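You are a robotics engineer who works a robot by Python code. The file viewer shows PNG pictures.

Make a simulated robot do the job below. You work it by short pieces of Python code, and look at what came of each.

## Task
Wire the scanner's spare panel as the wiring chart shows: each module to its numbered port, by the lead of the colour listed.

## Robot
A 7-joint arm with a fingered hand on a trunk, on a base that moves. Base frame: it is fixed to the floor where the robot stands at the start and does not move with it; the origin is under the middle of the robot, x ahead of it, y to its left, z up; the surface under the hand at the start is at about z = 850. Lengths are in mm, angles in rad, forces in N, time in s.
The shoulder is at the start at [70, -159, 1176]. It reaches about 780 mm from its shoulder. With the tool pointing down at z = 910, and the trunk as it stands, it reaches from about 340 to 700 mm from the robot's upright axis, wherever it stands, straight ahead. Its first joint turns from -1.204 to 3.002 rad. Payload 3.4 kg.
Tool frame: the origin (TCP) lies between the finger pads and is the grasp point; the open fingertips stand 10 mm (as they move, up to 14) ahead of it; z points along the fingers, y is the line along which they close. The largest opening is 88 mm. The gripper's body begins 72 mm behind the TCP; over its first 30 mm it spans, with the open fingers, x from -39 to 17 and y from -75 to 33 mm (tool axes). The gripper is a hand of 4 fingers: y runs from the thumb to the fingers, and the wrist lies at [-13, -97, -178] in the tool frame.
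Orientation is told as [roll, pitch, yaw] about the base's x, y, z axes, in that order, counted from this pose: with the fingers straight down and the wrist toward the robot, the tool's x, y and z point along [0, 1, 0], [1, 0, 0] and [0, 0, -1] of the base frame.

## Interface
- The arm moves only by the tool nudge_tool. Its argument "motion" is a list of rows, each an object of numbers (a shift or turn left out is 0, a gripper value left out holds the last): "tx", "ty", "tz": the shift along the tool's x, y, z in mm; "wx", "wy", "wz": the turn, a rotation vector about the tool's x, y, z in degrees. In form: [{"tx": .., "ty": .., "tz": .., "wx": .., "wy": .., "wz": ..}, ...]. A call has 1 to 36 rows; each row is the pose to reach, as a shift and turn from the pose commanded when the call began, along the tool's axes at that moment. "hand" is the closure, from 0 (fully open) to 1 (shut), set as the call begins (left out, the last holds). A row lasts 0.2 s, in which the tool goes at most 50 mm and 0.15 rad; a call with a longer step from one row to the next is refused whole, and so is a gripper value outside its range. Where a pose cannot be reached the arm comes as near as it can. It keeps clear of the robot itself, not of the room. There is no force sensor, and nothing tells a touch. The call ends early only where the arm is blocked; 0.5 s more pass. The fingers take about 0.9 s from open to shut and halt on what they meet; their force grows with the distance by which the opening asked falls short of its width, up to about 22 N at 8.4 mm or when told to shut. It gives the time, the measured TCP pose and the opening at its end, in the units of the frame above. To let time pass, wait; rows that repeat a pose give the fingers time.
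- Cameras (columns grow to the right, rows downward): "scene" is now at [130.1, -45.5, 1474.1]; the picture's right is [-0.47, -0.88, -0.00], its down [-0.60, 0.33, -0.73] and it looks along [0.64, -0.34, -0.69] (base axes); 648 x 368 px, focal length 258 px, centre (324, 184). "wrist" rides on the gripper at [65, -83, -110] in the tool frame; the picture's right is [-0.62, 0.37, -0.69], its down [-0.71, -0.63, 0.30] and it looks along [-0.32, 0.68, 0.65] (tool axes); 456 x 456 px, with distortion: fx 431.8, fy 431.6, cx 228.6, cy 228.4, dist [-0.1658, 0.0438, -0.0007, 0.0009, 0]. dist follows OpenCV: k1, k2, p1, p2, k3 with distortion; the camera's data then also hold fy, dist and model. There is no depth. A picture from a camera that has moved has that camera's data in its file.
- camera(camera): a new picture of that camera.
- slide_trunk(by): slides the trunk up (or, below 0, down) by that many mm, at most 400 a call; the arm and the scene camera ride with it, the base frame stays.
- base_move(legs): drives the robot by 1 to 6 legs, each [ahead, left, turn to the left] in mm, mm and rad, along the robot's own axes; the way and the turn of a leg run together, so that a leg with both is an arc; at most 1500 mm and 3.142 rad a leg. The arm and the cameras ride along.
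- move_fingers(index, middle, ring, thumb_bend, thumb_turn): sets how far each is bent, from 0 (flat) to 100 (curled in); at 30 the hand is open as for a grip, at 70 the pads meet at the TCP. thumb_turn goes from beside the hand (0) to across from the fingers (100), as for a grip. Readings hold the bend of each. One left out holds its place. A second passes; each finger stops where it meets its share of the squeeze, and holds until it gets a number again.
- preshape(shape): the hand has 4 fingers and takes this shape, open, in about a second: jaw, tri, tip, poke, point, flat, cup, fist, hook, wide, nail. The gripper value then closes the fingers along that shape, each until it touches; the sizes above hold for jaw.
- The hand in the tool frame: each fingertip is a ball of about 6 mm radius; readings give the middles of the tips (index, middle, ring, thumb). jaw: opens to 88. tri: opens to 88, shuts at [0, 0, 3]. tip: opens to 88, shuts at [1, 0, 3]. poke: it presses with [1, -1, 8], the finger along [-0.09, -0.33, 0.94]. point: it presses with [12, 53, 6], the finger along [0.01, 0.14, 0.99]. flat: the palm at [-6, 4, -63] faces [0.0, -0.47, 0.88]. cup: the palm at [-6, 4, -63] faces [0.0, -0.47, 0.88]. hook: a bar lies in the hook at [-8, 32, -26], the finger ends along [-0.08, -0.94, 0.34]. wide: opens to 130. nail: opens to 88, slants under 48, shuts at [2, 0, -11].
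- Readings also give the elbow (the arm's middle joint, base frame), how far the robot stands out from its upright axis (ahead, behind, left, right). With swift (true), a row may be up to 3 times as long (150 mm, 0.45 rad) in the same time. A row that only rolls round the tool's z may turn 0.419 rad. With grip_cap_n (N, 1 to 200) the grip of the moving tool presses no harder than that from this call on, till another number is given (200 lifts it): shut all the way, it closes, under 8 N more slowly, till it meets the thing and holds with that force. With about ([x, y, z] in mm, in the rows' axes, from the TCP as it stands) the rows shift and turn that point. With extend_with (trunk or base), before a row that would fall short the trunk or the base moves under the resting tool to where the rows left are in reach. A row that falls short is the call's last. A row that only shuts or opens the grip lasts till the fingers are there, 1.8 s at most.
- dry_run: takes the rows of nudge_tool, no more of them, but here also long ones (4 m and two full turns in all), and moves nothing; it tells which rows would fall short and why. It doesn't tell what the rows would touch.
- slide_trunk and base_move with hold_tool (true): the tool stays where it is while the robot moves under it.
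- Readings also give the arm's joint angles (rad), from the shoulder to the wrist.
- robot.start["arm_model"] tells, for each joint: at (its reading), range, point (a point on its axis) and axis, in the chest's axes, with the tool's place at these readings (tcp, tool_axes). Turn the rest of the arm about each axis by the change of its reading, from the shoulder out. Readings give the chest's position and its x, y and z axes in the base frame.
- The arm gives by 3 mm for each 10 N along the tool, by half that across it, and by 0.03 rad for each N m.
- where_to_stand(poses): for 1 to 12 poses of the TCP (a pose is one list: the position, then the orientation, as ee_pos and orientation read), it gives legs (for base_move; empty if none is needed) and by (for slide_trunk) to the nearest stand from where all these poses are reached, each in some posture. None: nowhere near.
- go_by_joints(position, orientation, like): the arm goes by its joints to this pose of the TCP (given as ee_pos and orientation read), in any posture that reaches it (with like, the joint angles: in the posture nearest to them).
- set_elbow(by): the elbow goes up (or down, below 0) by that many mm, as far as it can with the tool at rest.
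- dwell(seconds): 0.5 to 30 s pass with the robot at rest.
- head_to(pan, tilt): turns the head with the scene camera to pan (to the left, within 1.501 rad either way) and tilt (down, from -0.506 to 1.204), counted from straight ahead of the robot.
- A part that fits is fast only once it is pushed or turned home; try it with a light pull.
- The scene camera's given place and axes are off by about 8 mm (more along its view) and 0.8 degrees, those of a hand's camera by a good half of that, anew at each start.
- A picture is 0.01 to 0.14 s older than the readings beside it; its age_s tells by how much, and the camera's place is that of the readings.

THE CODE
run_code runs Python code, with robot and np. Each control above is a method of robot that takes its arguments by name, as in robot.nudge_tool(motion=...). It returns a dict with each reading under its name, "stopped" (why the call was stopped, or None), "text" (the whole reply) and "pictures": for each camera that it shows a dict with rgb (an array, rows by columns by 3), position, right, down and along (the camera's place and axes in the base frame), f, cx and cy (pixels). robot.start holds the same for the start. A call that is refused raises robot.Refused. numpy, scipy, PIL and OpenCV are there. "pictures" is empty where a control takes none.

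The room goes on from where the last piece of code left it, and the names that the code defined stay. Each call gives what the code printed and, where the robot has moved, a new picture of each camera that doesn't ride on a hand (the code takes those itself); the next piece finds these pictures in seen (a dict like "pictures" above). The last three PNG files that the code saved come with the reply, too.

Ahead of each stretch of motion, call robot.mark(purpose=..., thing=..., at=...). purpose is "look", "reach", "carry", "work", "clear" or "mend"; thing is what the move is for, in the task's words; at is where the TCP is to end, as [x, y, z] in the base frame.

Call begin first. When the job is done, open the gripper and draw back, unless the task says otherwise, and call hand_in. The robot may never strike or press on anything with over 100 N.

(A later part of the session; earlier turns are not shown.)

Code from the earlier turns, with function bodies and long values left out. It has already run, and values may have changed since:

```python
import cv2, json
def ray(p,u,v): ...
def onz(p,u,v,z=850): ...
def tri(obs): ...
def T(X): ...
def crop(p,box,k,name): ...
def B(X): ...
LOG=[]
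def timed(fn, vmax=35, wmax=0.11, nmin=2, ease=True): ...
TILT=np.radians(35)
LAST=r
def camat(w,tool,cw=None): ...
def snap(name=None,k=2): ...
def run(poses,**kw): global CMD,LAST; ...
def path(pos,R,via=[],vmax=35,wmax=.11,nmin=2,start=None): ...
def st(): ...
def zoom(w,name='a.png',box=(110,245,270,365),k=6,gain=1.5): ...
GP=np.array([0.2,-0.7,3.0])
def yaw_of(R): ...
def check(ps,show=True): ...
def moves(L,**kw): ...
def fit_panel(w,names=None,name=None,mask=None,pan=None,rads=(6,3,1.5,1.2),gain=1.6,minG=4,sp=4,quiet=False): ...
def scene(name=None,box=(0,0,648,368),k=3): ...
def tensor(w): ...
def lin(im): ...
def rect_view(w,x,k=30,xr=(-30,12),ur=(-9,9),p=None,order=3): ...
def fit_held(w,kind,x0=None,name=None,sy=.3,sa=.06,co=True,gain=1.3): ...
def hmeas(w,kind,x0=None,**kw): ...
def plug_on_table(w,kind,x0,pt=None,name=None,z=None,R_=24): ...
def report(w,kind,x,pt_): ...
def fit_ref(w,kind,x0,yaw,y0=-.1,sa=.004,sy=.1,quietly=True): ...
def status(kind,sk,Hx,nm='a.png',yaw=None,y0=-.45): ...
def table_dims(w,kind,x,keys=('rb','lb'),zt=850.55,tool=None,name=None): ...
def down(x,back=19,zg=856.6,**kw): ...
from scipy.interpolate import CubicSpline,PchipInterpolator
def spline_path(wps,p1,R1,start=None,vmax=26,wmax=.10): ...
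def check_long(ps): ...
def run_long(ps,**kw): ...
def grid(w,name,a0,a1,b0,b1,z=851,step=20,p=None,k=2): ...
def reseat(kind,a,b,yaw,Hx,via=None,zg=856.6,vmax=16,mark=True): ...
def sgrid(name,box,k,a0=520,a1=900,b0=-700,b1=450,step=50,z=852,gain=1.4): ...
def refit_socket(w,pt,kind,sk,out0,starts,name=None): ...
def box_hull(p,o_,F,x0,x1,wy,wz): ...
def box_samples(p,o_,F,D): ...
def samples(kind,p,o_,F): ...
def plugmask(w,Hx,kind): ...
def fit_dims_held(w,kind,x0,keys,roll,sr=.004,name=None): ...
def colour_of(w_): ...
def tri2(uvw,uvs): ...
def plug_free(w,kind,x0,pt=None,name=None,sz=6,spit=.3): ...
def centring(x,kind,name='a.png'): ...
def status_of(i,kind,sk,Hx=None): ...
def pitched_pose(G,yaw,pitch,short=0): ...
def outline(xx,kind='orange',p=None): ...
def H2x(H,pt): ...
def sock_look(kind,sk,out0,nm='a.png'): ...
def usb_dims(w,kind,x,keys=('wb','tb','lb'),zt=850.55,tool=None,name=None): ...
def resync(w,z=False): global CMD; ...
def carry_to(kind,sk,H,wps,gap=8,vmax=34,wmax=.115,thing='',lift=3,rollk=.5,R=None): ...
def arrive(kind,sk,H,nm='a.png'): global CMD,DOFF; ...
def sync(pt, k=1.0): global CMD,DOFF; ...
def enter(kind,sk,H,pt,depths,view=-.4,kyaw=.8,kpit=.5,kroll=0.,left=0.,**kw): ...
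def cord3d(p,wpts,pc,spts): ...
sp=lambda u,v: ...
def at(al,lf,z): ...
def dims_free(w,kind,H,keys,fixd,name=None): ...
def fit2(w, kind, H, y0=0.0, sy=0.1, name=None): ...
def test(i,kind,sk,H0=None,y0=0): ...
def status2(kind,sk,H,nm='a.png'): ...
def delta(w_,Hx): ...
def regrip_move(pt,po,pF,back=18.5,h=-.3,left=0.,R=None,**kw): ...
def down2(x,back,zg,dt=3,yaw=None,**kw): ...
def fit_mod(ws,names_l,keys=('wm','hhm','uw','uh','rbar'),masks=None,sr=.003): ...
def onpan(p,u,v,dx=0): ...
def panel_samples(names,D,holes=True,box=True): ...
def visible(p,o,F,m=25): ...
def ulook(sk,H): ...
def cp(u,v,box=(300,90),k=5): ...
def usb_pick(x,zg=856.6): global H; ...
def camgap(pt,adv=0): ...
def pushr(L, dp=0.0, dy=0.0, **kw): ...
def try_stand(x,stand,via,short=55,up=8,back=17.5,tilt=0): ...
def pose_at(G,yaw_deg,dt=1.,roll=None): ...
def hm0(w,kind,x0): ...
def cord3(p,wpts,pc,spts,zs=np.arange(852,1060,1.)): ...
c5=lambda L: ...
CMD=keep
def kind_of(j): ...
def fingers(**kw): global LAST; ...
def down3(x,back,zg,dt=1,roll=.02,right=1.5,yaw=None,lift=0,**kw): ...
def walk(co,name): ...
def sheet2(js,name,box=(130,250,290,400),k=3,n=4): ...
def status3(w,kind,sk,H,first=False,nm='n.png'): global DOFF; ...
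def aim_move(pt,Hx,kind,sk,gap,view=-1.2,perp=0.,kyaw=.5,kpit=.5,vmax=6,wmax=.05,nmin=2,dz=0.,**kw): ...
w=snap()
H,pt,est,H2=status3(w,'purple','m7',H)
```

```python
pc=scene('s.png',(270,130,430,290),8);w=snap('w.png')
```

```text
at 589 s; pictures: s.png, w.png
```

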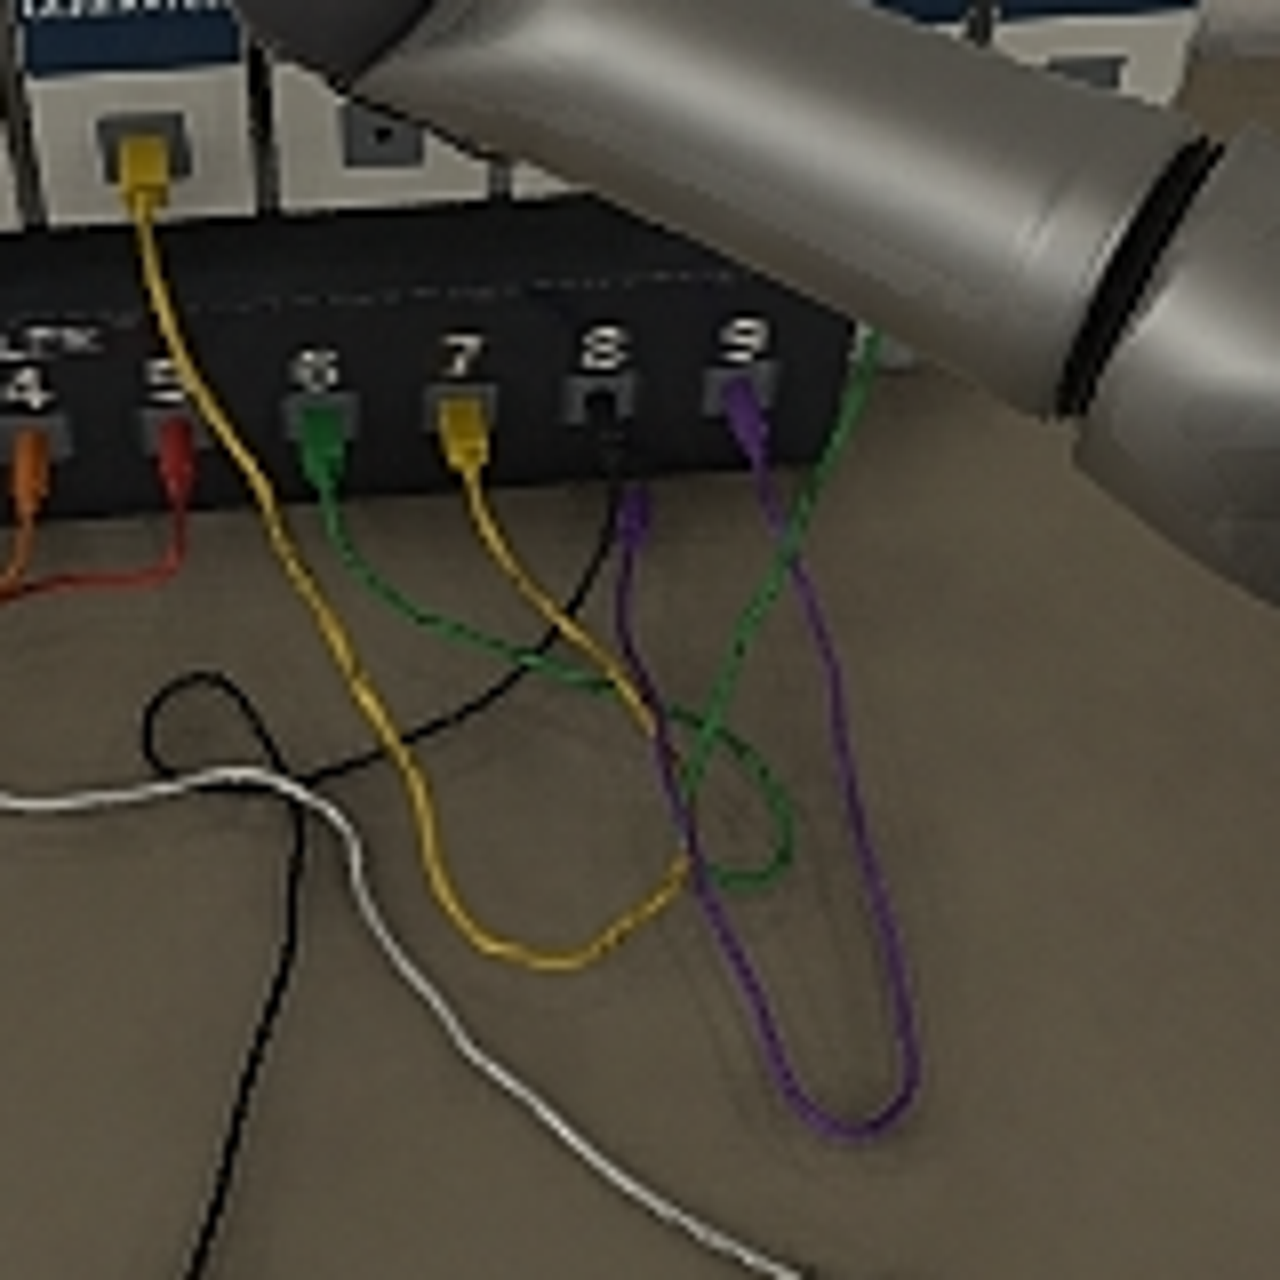

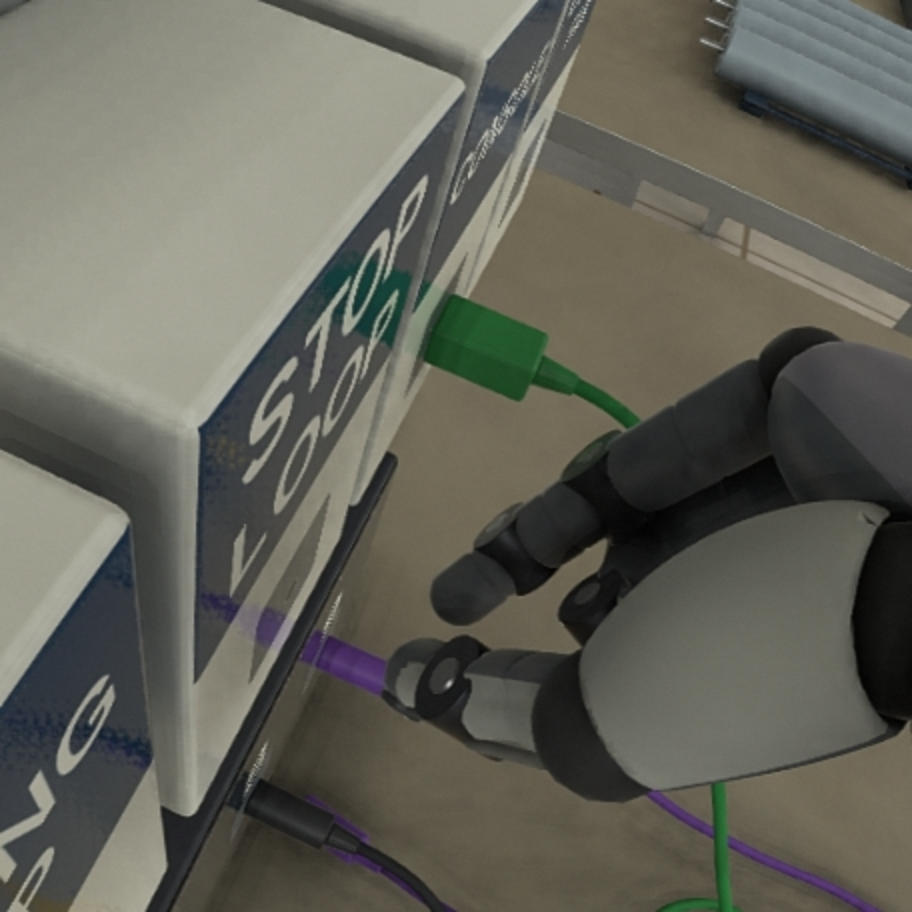

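```python
pt=fit_panel(w,rads=(5,3,1.5,1.2));pw=camat(w,pt)
crop(w,(110,370,250,456),8,'w.png');crop(pc,(335,175,375,225),20,'s.png')
c8=lambda L:[cp(u,v,(270,130),8) for u,v in L]
X,r_=tri([(pw,155.5,401),(pc,*cp(638,487,(270,130),8))]);print('front',T(X).round(1),r_)
X,r_=tri([(pw,180,423),(pc,*cp(630,545,(270,130),8))]);print('rear',T(X).round(1),r_)
cord3(pw,[(395,880),(425,900),(445,910)],pc,c8([(630,545),(622,600),(628,650),(660,720),(680,800),(700,890)]))
cord3(pw,[(655,797),(720,835),(800,872),(870,908)],pc,c8([(760,460),(795,560),(830,660),(860,830),(900,980)]))
cord3(pw,[(720,790),(722,850),(725,905)],pc,c8([(870,340),(800,530),(740,650),(705,740),(690,800)]))
cord3(pw,[(380,865),(430,900)],pc,c8([(615,450),(610,530),(570,615),(530,670)]))
```

```text
panel m7 m9 tool corr [ 0.18 -0.51 -0.37] [ 0.003  0.003 -0.006] sd [0.08 0.27 0.45] n,med (179, 0.16)
front [ 888.  -343.6  867.5] [array([-0.8,  2.2]), array([ 0.5, -0.2])]
rear [ 866.1 -338.   858.8] [array([-1.2,  3.3]), array([ 0.7, -0.2])]
(395, 880) [ 852. -332.  868.] 0.0
(425, 900) [ 840. -329.  872.] 0.1
(445, 910) [ 834. -327.  878.] 0.1
(655, 797) [ 775. -390.  885.] 0.1
(720, 835) [ 743. -389.  877.] 0.1
(800, 872) [ 710. -385.  880.] 0.1
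(870, 908) [ 668. -388.  865.] 0.3
(720, 790) [ 781. -368.  951.] 0.4
(722, 850) [ 770. -358.  934.] 0.2
(725, 905) [ 758. -348.  919.] 0.2
(380, 865) [ 861. -325.  904.] 0.1
(430, 900) [ 844. -321.  903.] 0.1
at 589 s; pictures: w.png, s.png
```

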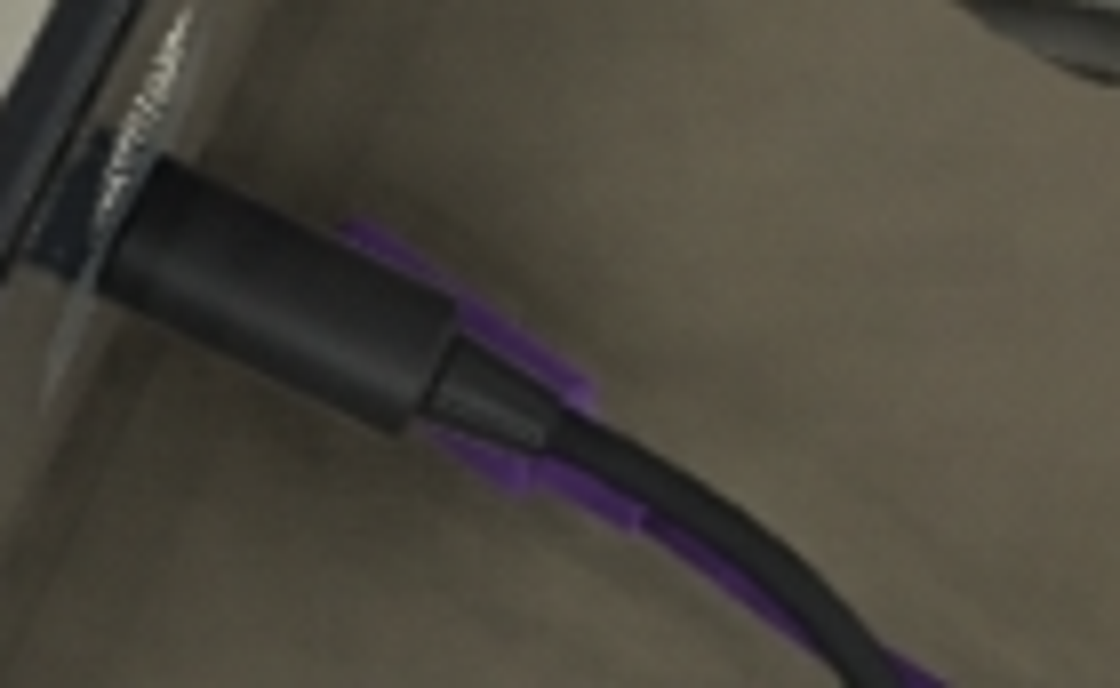

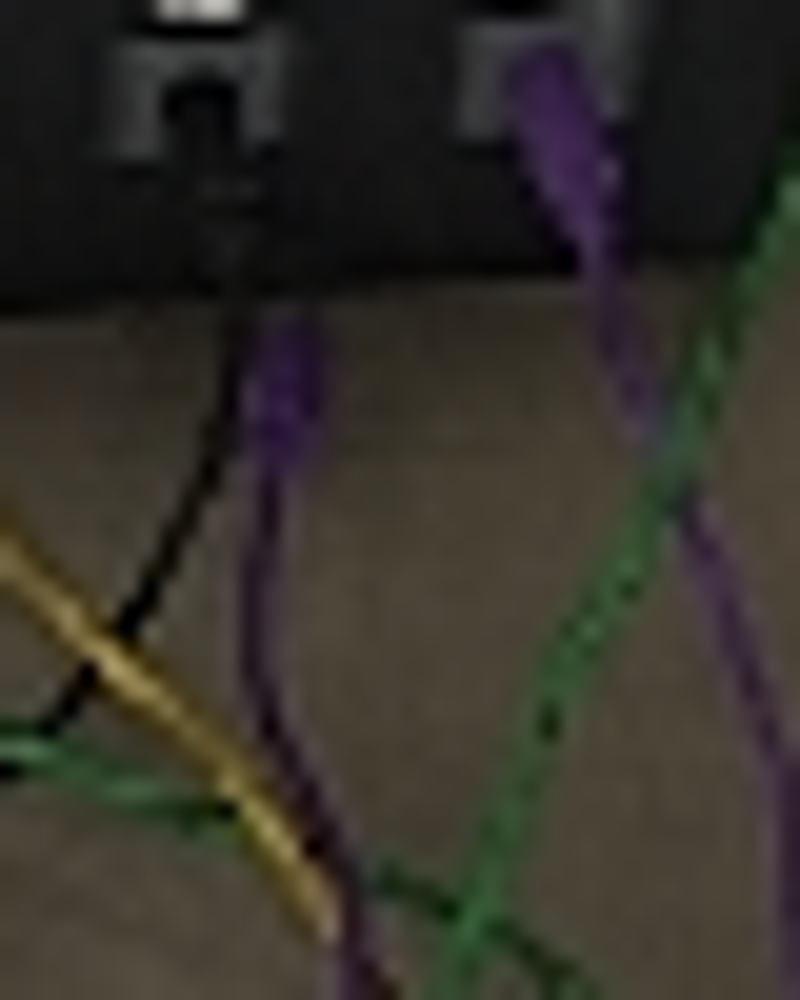

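```python
pc_purple=pc
for uv in [(700,890),(740,990),(790,1090),(860,1138)]:
    print(uv,[T(onz(pc,*cp(*uv,(270,130),8),z)).round() for z in (860,880,900)])
p1,R1=pose_at((652,-322,950),6,0,.02)
ps=path(p1,R1,via=[B([790,-330,1075]),B([660,-325,1040])],vmax=38)
if check(ps):
    robot.mark(purpose='mend',thing='purple lead, fallen plug',at=B([685,-325,882]).tolist())
    run(ps,hand=0.70);st();w=snap('w.png');pc=scene('s.png',(270,130,430,290),8)
```

```text
(700, 890) [array([ 711., -332.,  860.]), array([ 699., -328.,  880.]), array([ 686., -324.,  900.])]
(740, 990) [array([ 673., -338.,  860.]), array([ 662., -334.,  880.]), array([ 651., -329.,  900.])]
(790, 1090) [array([ 638., -346.,  860.]), array([ 628., -342.,  880.]), array([ 618., -337.,  900.])]
(860, 1138) [array([ 620., -364.,  860.]), array([ 611., -359.,  880.]), array([ 602., -353.,  900.])]
10 rows; every row is in reach | model end q [1.71 0.73 1.19 2.38 0.89 1.96 0.17] margin 0.03
t 591.8 cmd [ 650.2 -322.9  952.3] ee-cmd [-0.1  2.5 -0.5] [ 0.002  0.007 -0.012] gap 25.1 tips [0.1, 19.3, 3.0] [0.1, -20.1, 2.9] q [2.   0.56 0.9  2.37 1.08 1.73 0.33]
at 592 s; pictures: scene, w.png, s.png
```

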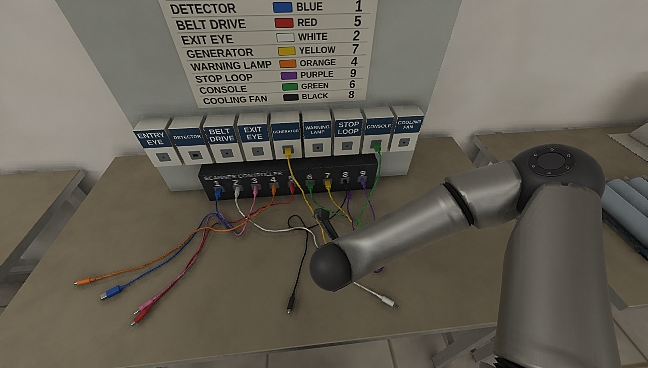

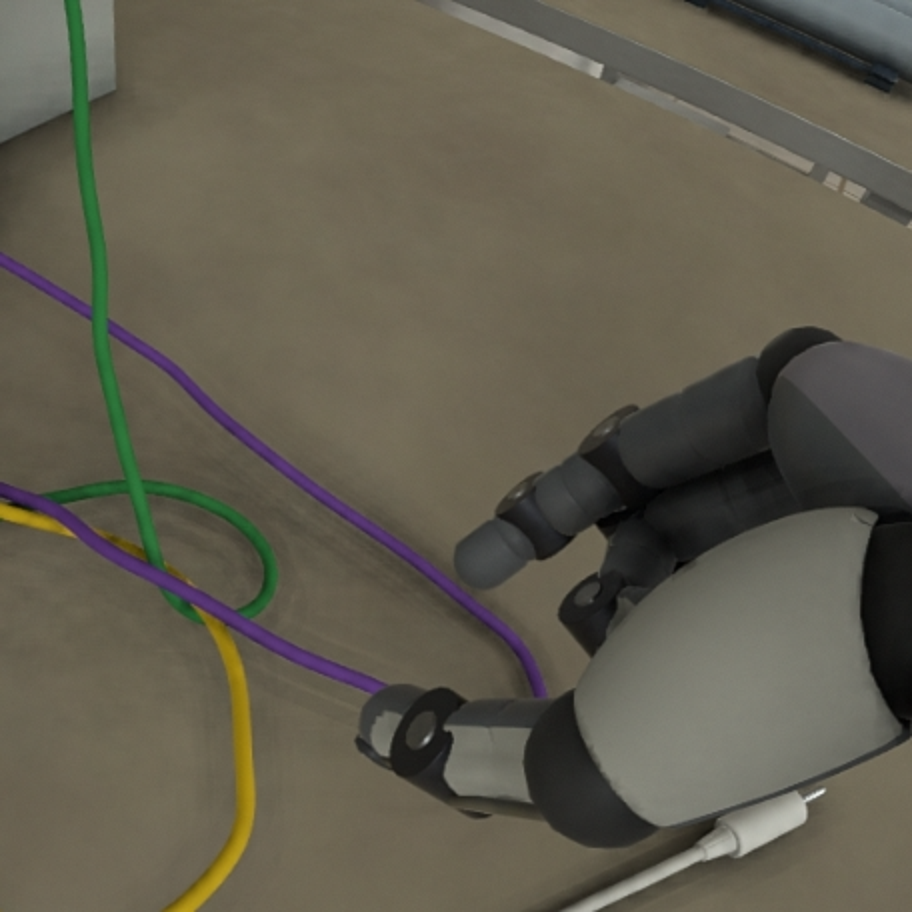

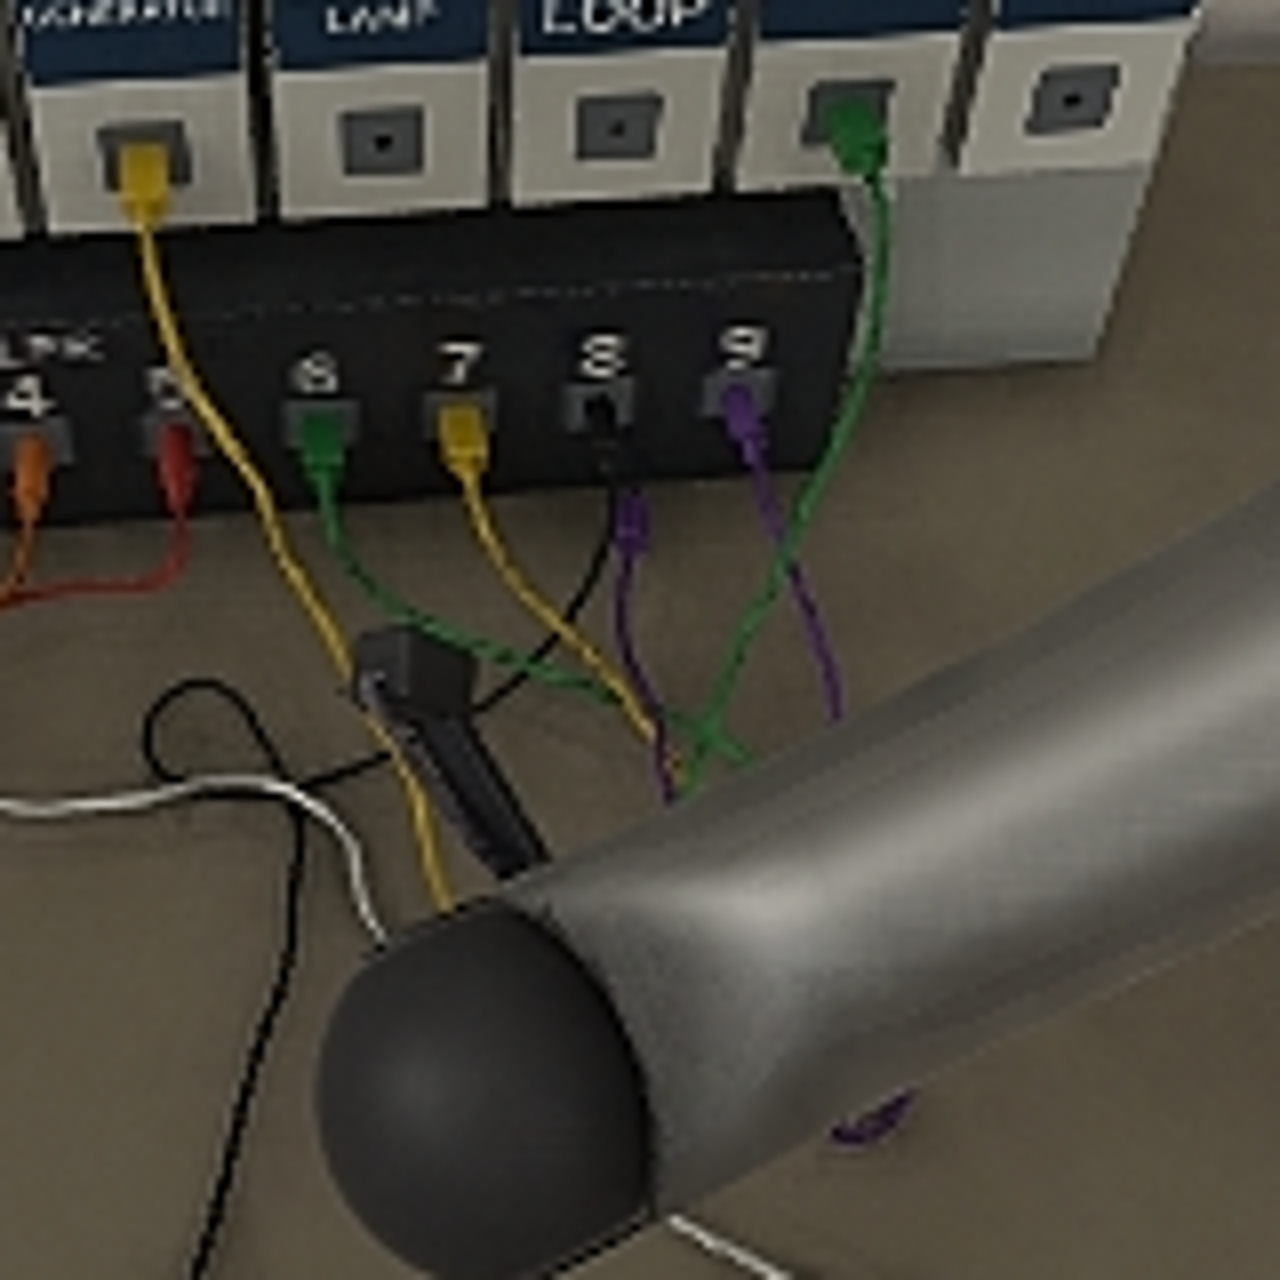

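```python
pw=camat(w,w['tool'])
print('purple');cord3(pw,[(10,493),(70,520),(130,565),(200,600),(260,635),(310,662),(370,684)],pc_purple,c8([(622,600),(628,650),(660,720),(680,800),(700,890),(740,990),(790,1090),(820,1125)]))
print('yellow');cord3(pw,[(215,625),(237,680),(247,800),(200,895)],pc_purple,c8([(685,865),(640,920),(580,960),(530,962),(480,940),(435,880)]))
print('green');cord3(pw,[(150,488),(230,512),(270,575),(250,610)],pc_purple,c8([(670,712),(720,735),(770,780),(790,830),(780,870),(745,885),(715,878)]))
```

```text
purple
(10, 493) [ 768. -320.  899.] 0.1
(70, 520) [ 749. -323.  901.] 0.2
(130, 565) [ 732. -325.  894.] 0.1
(200, 600) [ 708. -323.  903.] 0.1
(260, 635) [ 691. -322.  906.] 0.1
(310, 662) [ 677. -322.  908.] 0.1
(370, 684) [ 663. -323.  914.] 0.1
yellow
(215, 625) [ 707. -327.  887.] 1.6
(237, 680) [ 691. -315.  895.] 0.2
(247, 800) [ 672. -292.  898.] 0.2
(200, 895) [ 669. -272.  896.] 0.1
green
(150, 488) [ 742. -344.  898.] 0.1
(230, 512) [ 728. -360.  883.] 0.1
(270, 575) [ 713. -360.  865.] 0.1
(250, 610) [ 712. -349.  859.] 0.0
at 592 s; pictures: none, as the robot has not moved
```

```python
p1,R1=pose_at((652,-329,887),4,-8,.02)
ps=path(p1,R1,via=[p1+B([0,5,25])],vmax=20)
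def pathp(W,start=None,vmax=34,wmax=.1):
    # W: rows (a,b,z,yaw,dt) of the grip point
    p0_,Ra=start or CMD;G0=T(p0_+Ra@GP);tl=np.degrees(np.arcsin(Ra[2,0])-TILT)
    W=np.array([[*G0,np.degrees(yaw_of(Ra)),tl,-Ra[2,1]]]+[list(w_)+[.02]*(6-len(w_)) for w_ in W],float)
    c=np.sqrt((np.diff(W[:,:3],axis=0)**2).sum(1)/vmax**2+(np.radians(np.diff(W[:,3:5],axis=0))**2).sum(1)/wmax**2)**.8;s_=np.r_[0,np.cumsum(c)]/c.sum()
    f_=PchipInterpolator(s_,W)
    def g(u):
        q=f_(u);return pose_at(q[:3],q[3],q[4],q[5])
    return timed(g,vmax,wmax)
ps2=pathp([(632,-335,960,6,-14),(608,-352,1032,10,-22),(626,-455,1060,20,-20),(700,-570,1062,25,-12),(750,-605,1045,20,-8)],start=ps[-1],vmax=28)
check(ps+ps2)
if check(ps,False):
    run(ps);st();w=snap('w.png')
```

```text
25 rows; every row is in reach | model end q [ 2.41  1.46  0.82  1.87  1.    1.26 -1.28] margin 0.06
t 593.5 cmd [ 650.5 -329.9  889.6] ee-cmd [ 0.7  2.8 -0.8] [ 0.005  0.006 -0.01 ] gap 25.1 tips [0.1, 19.3, 3.0] [0.1, -20.1, 2.9] q [1.88 0.52 0.84 2.23 1.08 1.64 0.29]
at 593 s; pictures: scene, w.png
```

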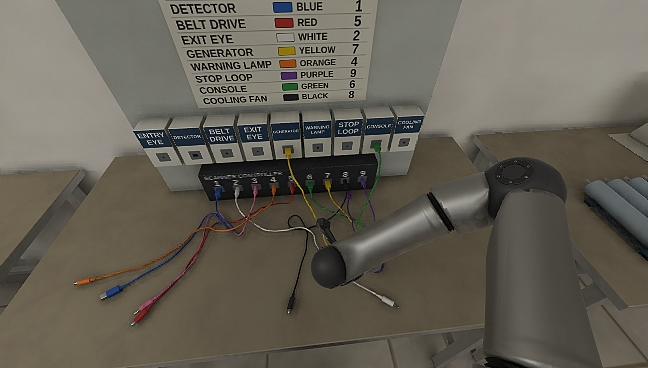

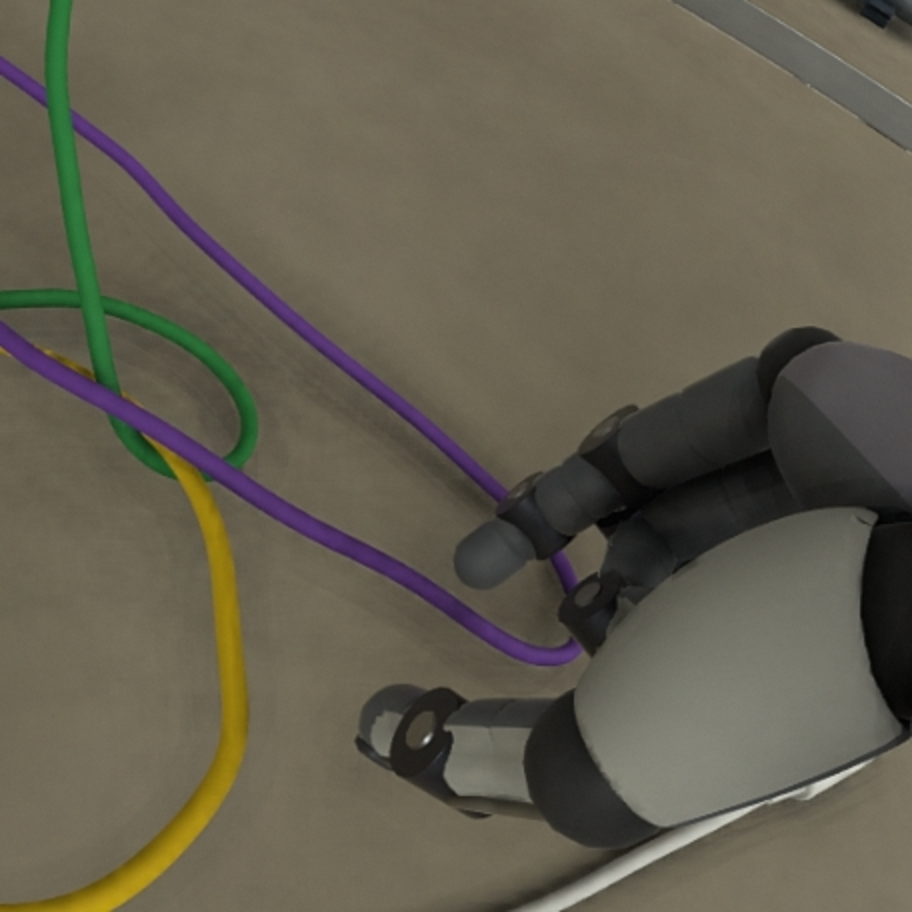

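```python
pw2=camat(w,w['tool'])
cord3(pw2,[(220,470),(300,522),(370,558),(420,585),(455,610),(520,650)],pw,[((u+.5)/2-.5,(v+.5)/2-.5) for u,v in [(130,565),(200,600),(260,635),(310,662),(370,684),(440,715)]])
cord3(pw2,[(220,470),(300,522),(370,558),(420,585),(455,610),(520,650)],pc_purple,c8([(622,600),(628,650),(660,720),(680,800),(700,890),(740,990),(790,1090),(820,1125)]))
print([T(w['tool'][0]+w['tool'][1]@np.array(v)).round(1) for v in np.array(LAST['fingertips'])[[0,3]]])
```

```text
(220, 470) [ 704. -333.  882.] 0.8
(300, 522) [ 687. -337.  878.] 0.4
(370, 558) [ 672. -342.  873.] 0.4
(420, 585) [ 661. -346.  868.] 0.3
(455, 610) [ 651. -355.  854.] 0.6
(520, 650) [ 641. -326.  898.] 19.9
(220, 470) [ 700. -325.  895.] 0.1
(300, 522) [ 684. -326.  895.] 0.1
(370, 558) [ 670. -328.  895.] 0.1
(420, 585) [ 661. -330.  893.] 0.1
(455, 610) [ 653. -333.  887.] 0.1
(520, 650) [ 637. -340.  878.] 0.1
[array([ 653.5, -347.8,  886.2]), array([ 650.9, -308.5,  887.2])]
at 593 s; pictures: none, as the robot has not moved
```

```python
def cord_width(w,uv,col,half=12):
    # width in px across a coloured cord near uv (2x picture coordinates), and its centre
    im=w['rgb'].astype(np.float32);s_=im@np.array(col,np.float32);c=(np.array(uv)+.5)/2-.5;best=None
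    for an in np.radians(np.arange(0,180,3)):
        n=np.array([np.cos(an),np.sin(an)]);t_=np.array([-n[1],n[0]]);r_=np.arange(-half,half+.01,.25)
        m=(c+r_[:,None,None]*n+np.arange(-4,5)[None,:,None]*t_).astype(np.float32);pr=cv2.remap(s_,m[...,0],m[...,1],cv2.INTER_LINEAR).mean(1)
        g=np.gradient(pr);sc=g.max()-g.min()
        if best is None or sc>best[0]:best=(sc,g,r_,n)
    sc,g,r_,n=best;cen=lambda i,sg:np.sum(r_[max(0,i-6):i+7]*np.maximum(0,sg*g[max(0,i-6):i+7])**2)/np.sum(np.maximum(0,sg*g[max(0,i-6):i+7])**2)
    a,b=cen(g.argmax(),1),cen(g.argmin(),-1);return c+n*a,c+n*b
def cord_at(w,uv,col,d=None,z=None):
    p=camat(w,w['tool']);a,b=cord_width(w,uv,col);o_,da=ray(p,*a);_,db=ray(p,*b);an=np.arccos(da@db);dm=(da+db)/np.linalg.norm(da+db)
    if d is None:L=(z-o_[2])/dm[2];return round(an*L,2),T(o_+dm*L).round(1)
    return T(o_+dm*d/an).round(1)
PUR=(0,-1,1)
print([cord_at(w,uv,PUR,z=853) for uv in [(440,440),(480,476)]])
print([cord_at(LOG[278],uv,PUR,z=853) for uv in [(560,850),(620,878)]])
for uv in [(220,470),(300,522),(370,558),(420,585),(455,610),(490,635)]:print(uv,cord_at(w,uv,PUR,d=3.6))
```

```text
[(np.float64(3.79), array([ 677.2, -397.7,  853. ])), (np.float64(3.87), array([ 663.4, -394.6,  853. ]))]
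[(np.float64(3.77), array([ 698.1, -538.8,  853. ])), (np.float64(3.81), array([ 712.8, -540.4,  853. ]))]
(220, 470) [ 700.1 -325.2  895.1]
(300, 522) [ 684.5 -328.8  890.3]
(370, 558) [ 671.1 -334.1  885. ]
(420, 585) [ 660.7 -339.2  878.9]
(455, 610) [ 652.5 -337.8  880.6]
(490, 635) [ 643.6 -341.9  874. ]
at 593 s; pictures: none, as the robot has not moved
```

```python
p1,R1=pose_at((657,-340,869),6,-8,.02)
run(path(p1,R1,via=[p1+[0,0,12]],vmax=12));run([CMD]*3,hand=1.0,grip_cap_n=10);st();w=snap('w.png')
```

```text
t 596.7 cmd [ 655.5 -340.9  871.6] ee-cmd [ 0.5  1.8 -0.2] [ 0.004  0.006 -0.011] gap 0.2 tips [0.5, 5.8, 4.3] [-0.2, -5.9, 3.6] q [1.86 0.54 0.78 2.21 1.   1.58 0.26]
at 597 s; pictures: scene, w.png
```

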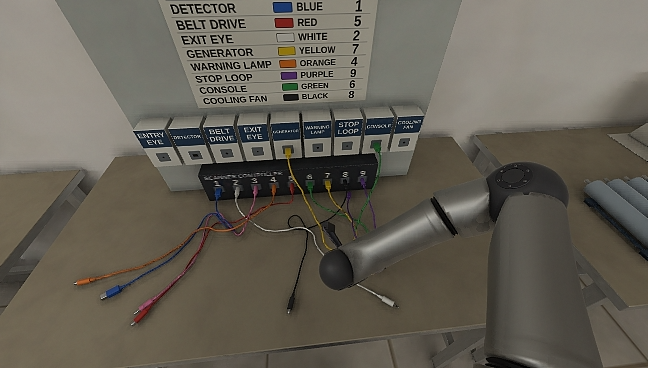

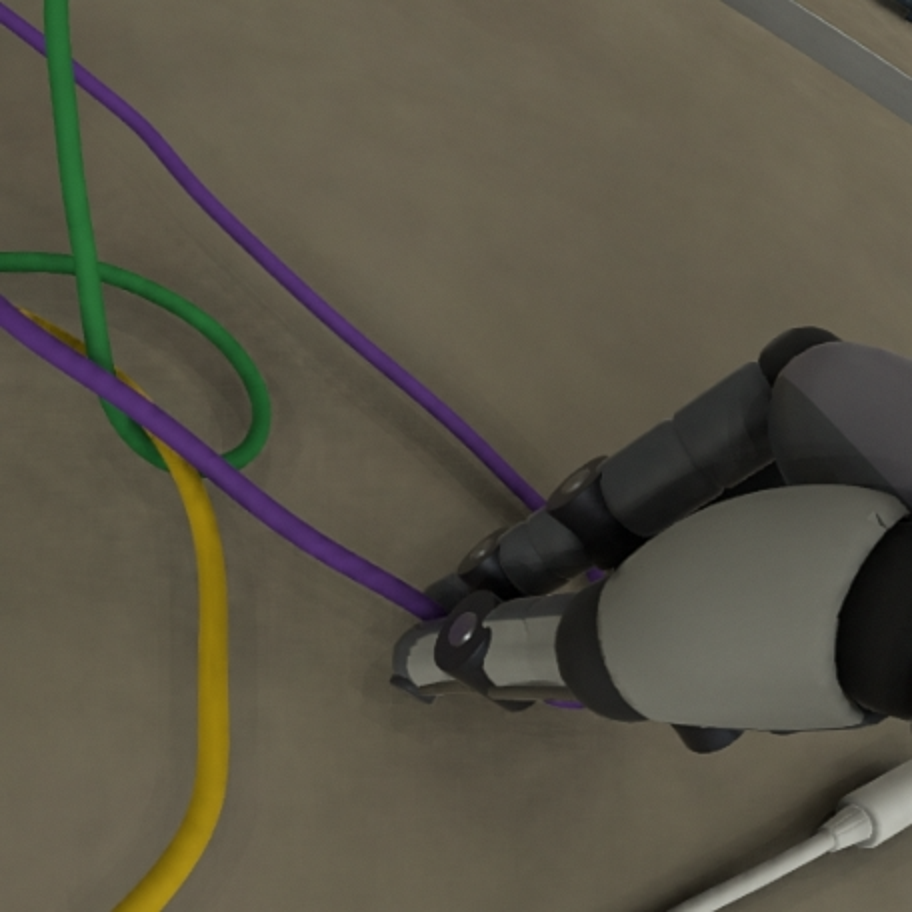

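```python
ps=pathp([(636,-340,955,6,-14),(612,-356,1025,10,-22),(622,-430,1052,17,-21)],vmax=26)
if check(ps):
    robot.mark(purpose='mend',thing='purple lead, lifted out by its cord',at=B([600,-520,880]).tolist())
    run(ps);st();w=snap('w.png');pc=scene('s.png',(270,130,470,330),6)
```

```text
12 rows; every row is in reach | model end q [ 2.47  1.2   0.91  2.44  1.32  1.79 -0.71] margin 0.07
t 599.8 cmd [ 621.3 -431.  1054.8] ee-cmd [ 2.1  0.9 -0.4] [ 0.009  0.004 -0.008] gap 0.2 tips [0.5, 5.8, 4.3] [0.2, -4.4, 4.0] q [ 2.52  1.15  0.86  2.42  1.36  1.76 -0.69]
at 600 s; pictures: scene, w.png, s.png
```

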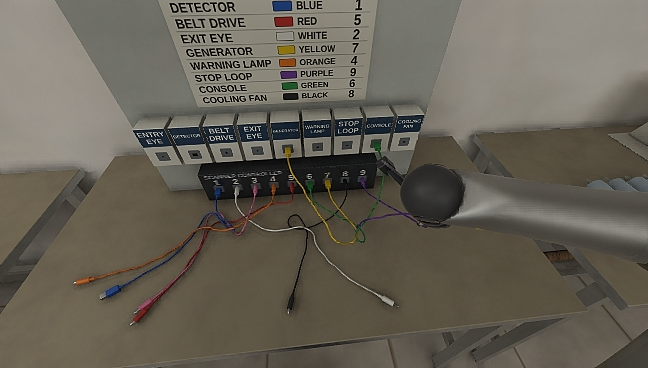

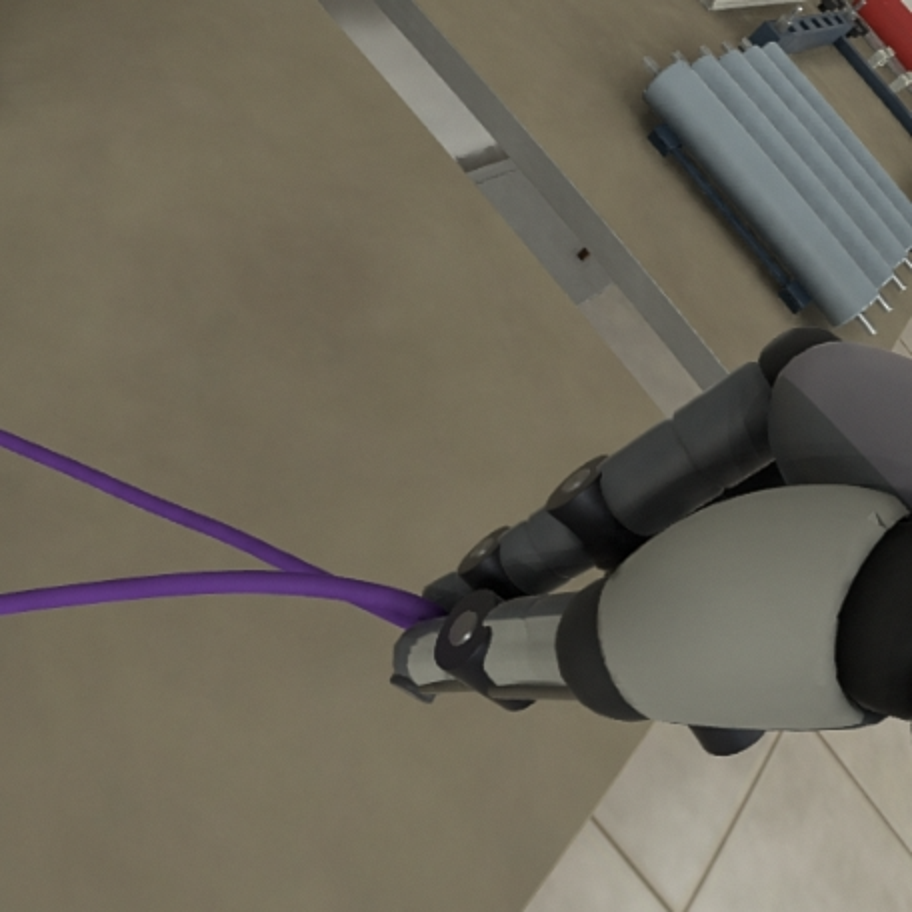

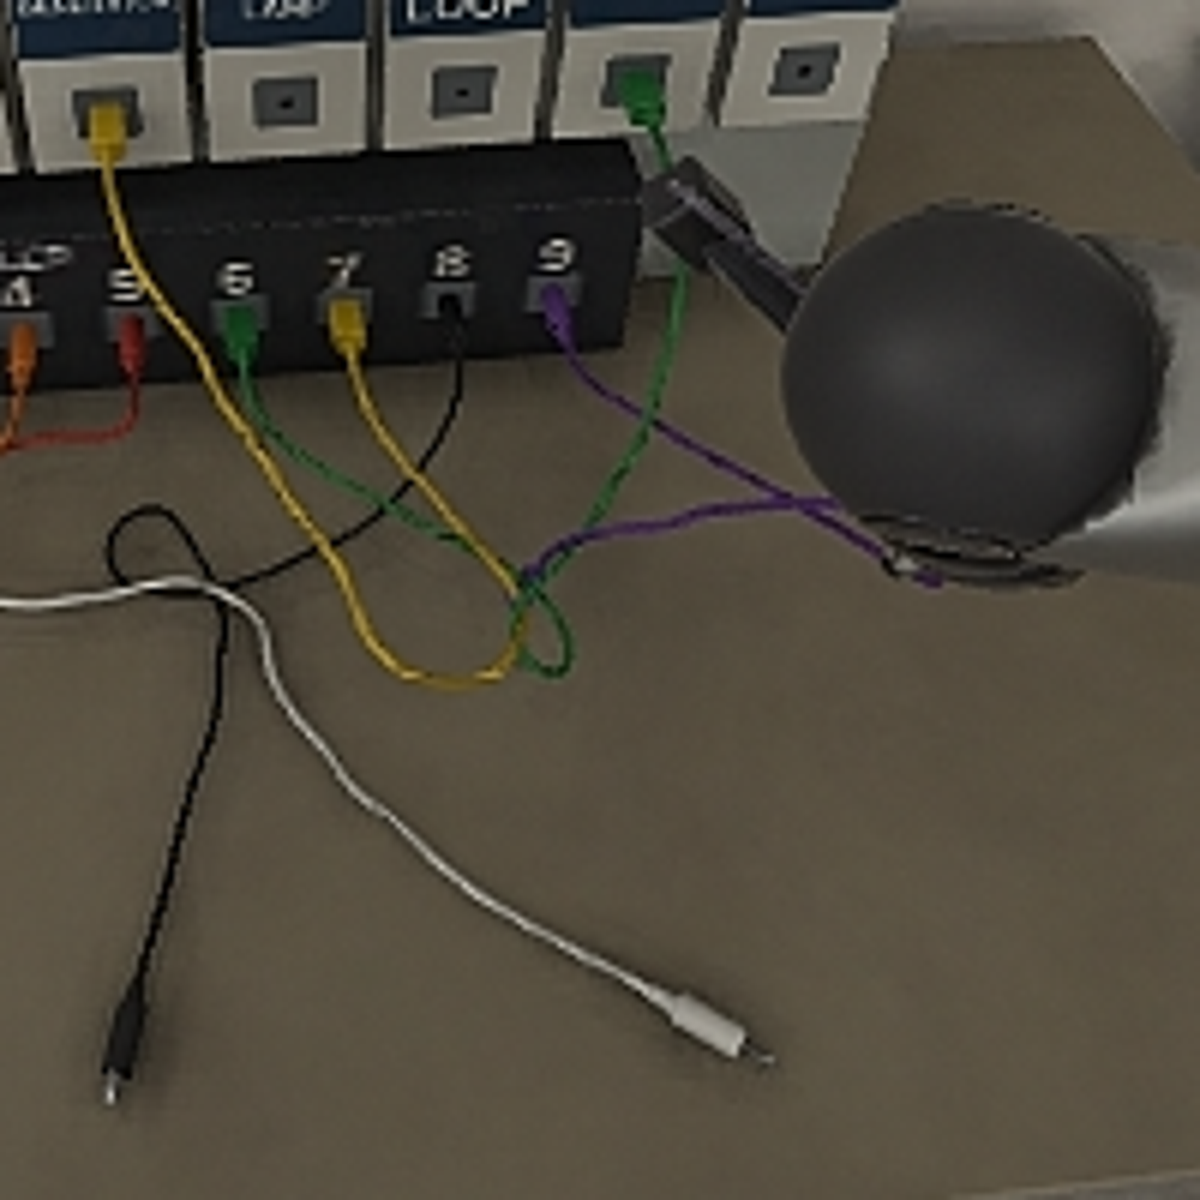

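```python
ps=pathp([(645,-480,1076,14,-10),(672,-540,1062,6,-3),(655,-556,1005,0,-3)],vmax=22,wmax=.08)
if check(ps):
    run(ps);st();w=snap('w.png');pc=scene('s.png',(270,130,530,330),5)
```

```text
11 rows; every row is in reach | model end q [ 2.49  1.65  0.67  2.36  0.72  1.69 -0.71] margin 0.08
t 602.8 cmd [ 653.2 -556.7 1007.4] ee-cmd [-0.   2.9  0.3] [ 0.008  0.003 -0.012] gap 0.2 tips [0.5, 5.8, 4.3] [0.2, -4.4, 4.0] q [ 2.49  1.63  0.66  2.36  0.74  1.7  -0.68]
at 603 s; pictures: scene, w.png, s.png
```

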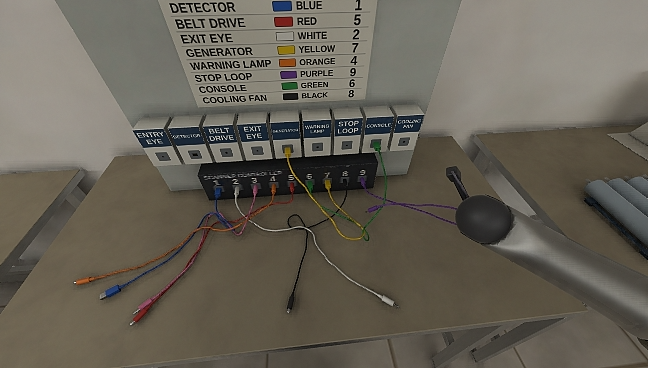

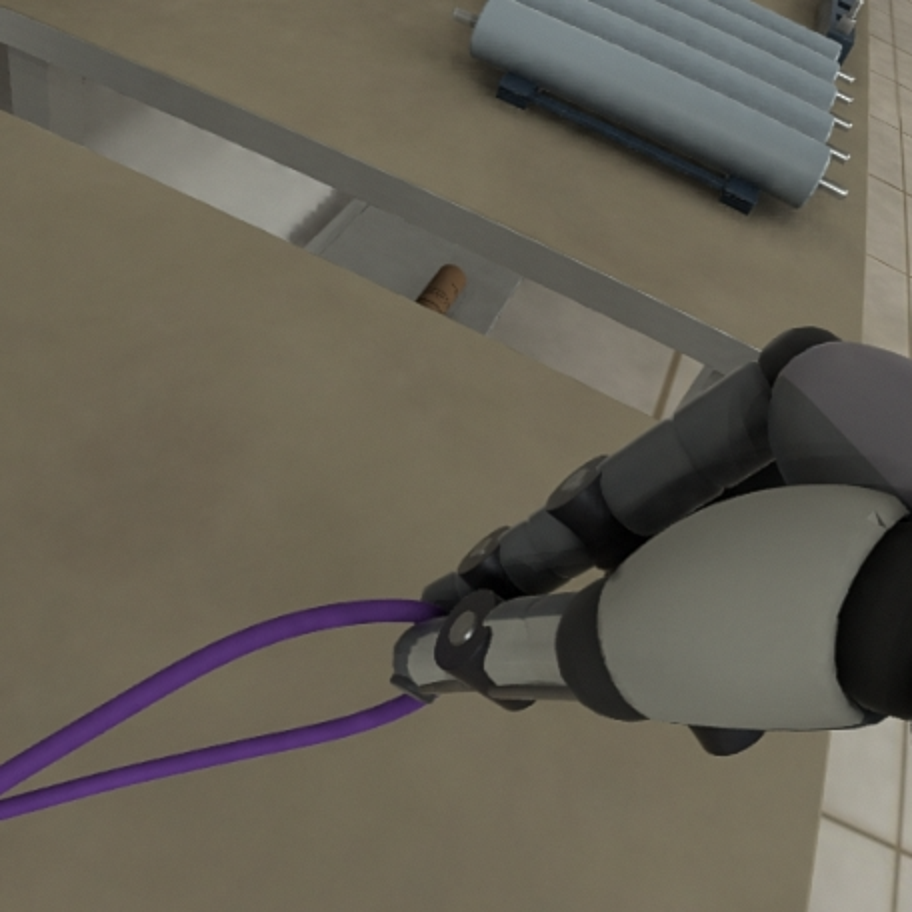

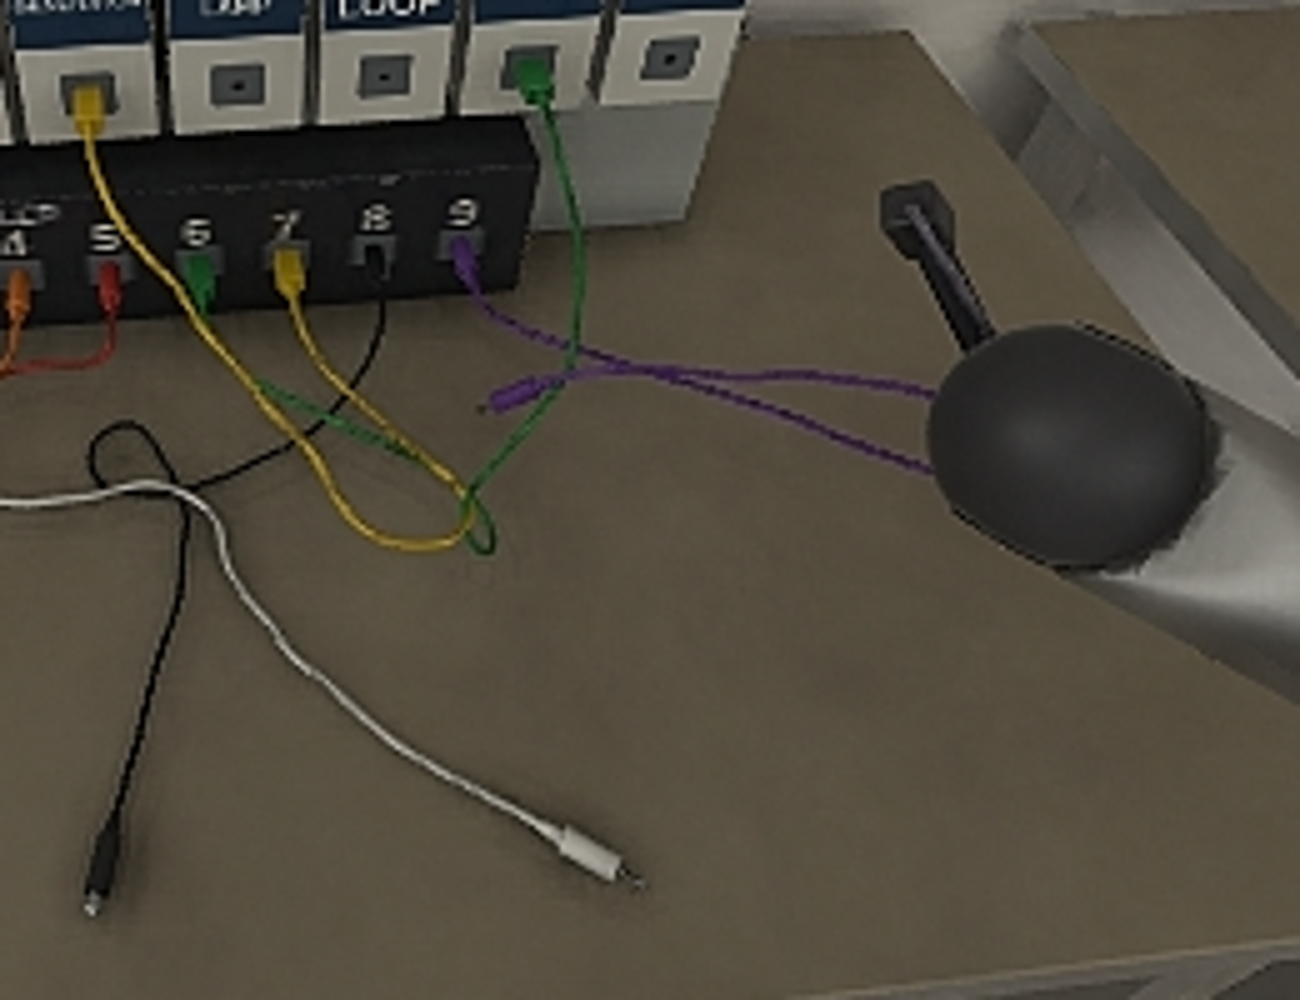

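```python
ps=pathp([(700,-610,1025,18,-3),(770,-672,1005,38,-3)],vmax=22,wmax=.1)
if check(ps):
    run(ps);st();w=snap('w.png');pc=scene('s.png',(270,130,530,330),5)
```

```text
10 rows; every row is in reach | model end q [ 2.47  1.51  0.61  1.54  1.32  0.75 -1.9 ] margin 0.18
t 605.4 cmd [ 769.1 -673.7 1007.4] ee-cmd [ 0.9  3.9 -2.5] [ 0.007  0.001 -0.006] gap 0.2 tips [1.6, 5.1, 3.6] [0.5, -6.0, 4.1] q [ 2.46  1.52  0.63  1.55  1.3   0.76 -1.88]
at 606 s; pictures: scene, w.png, s.png
```

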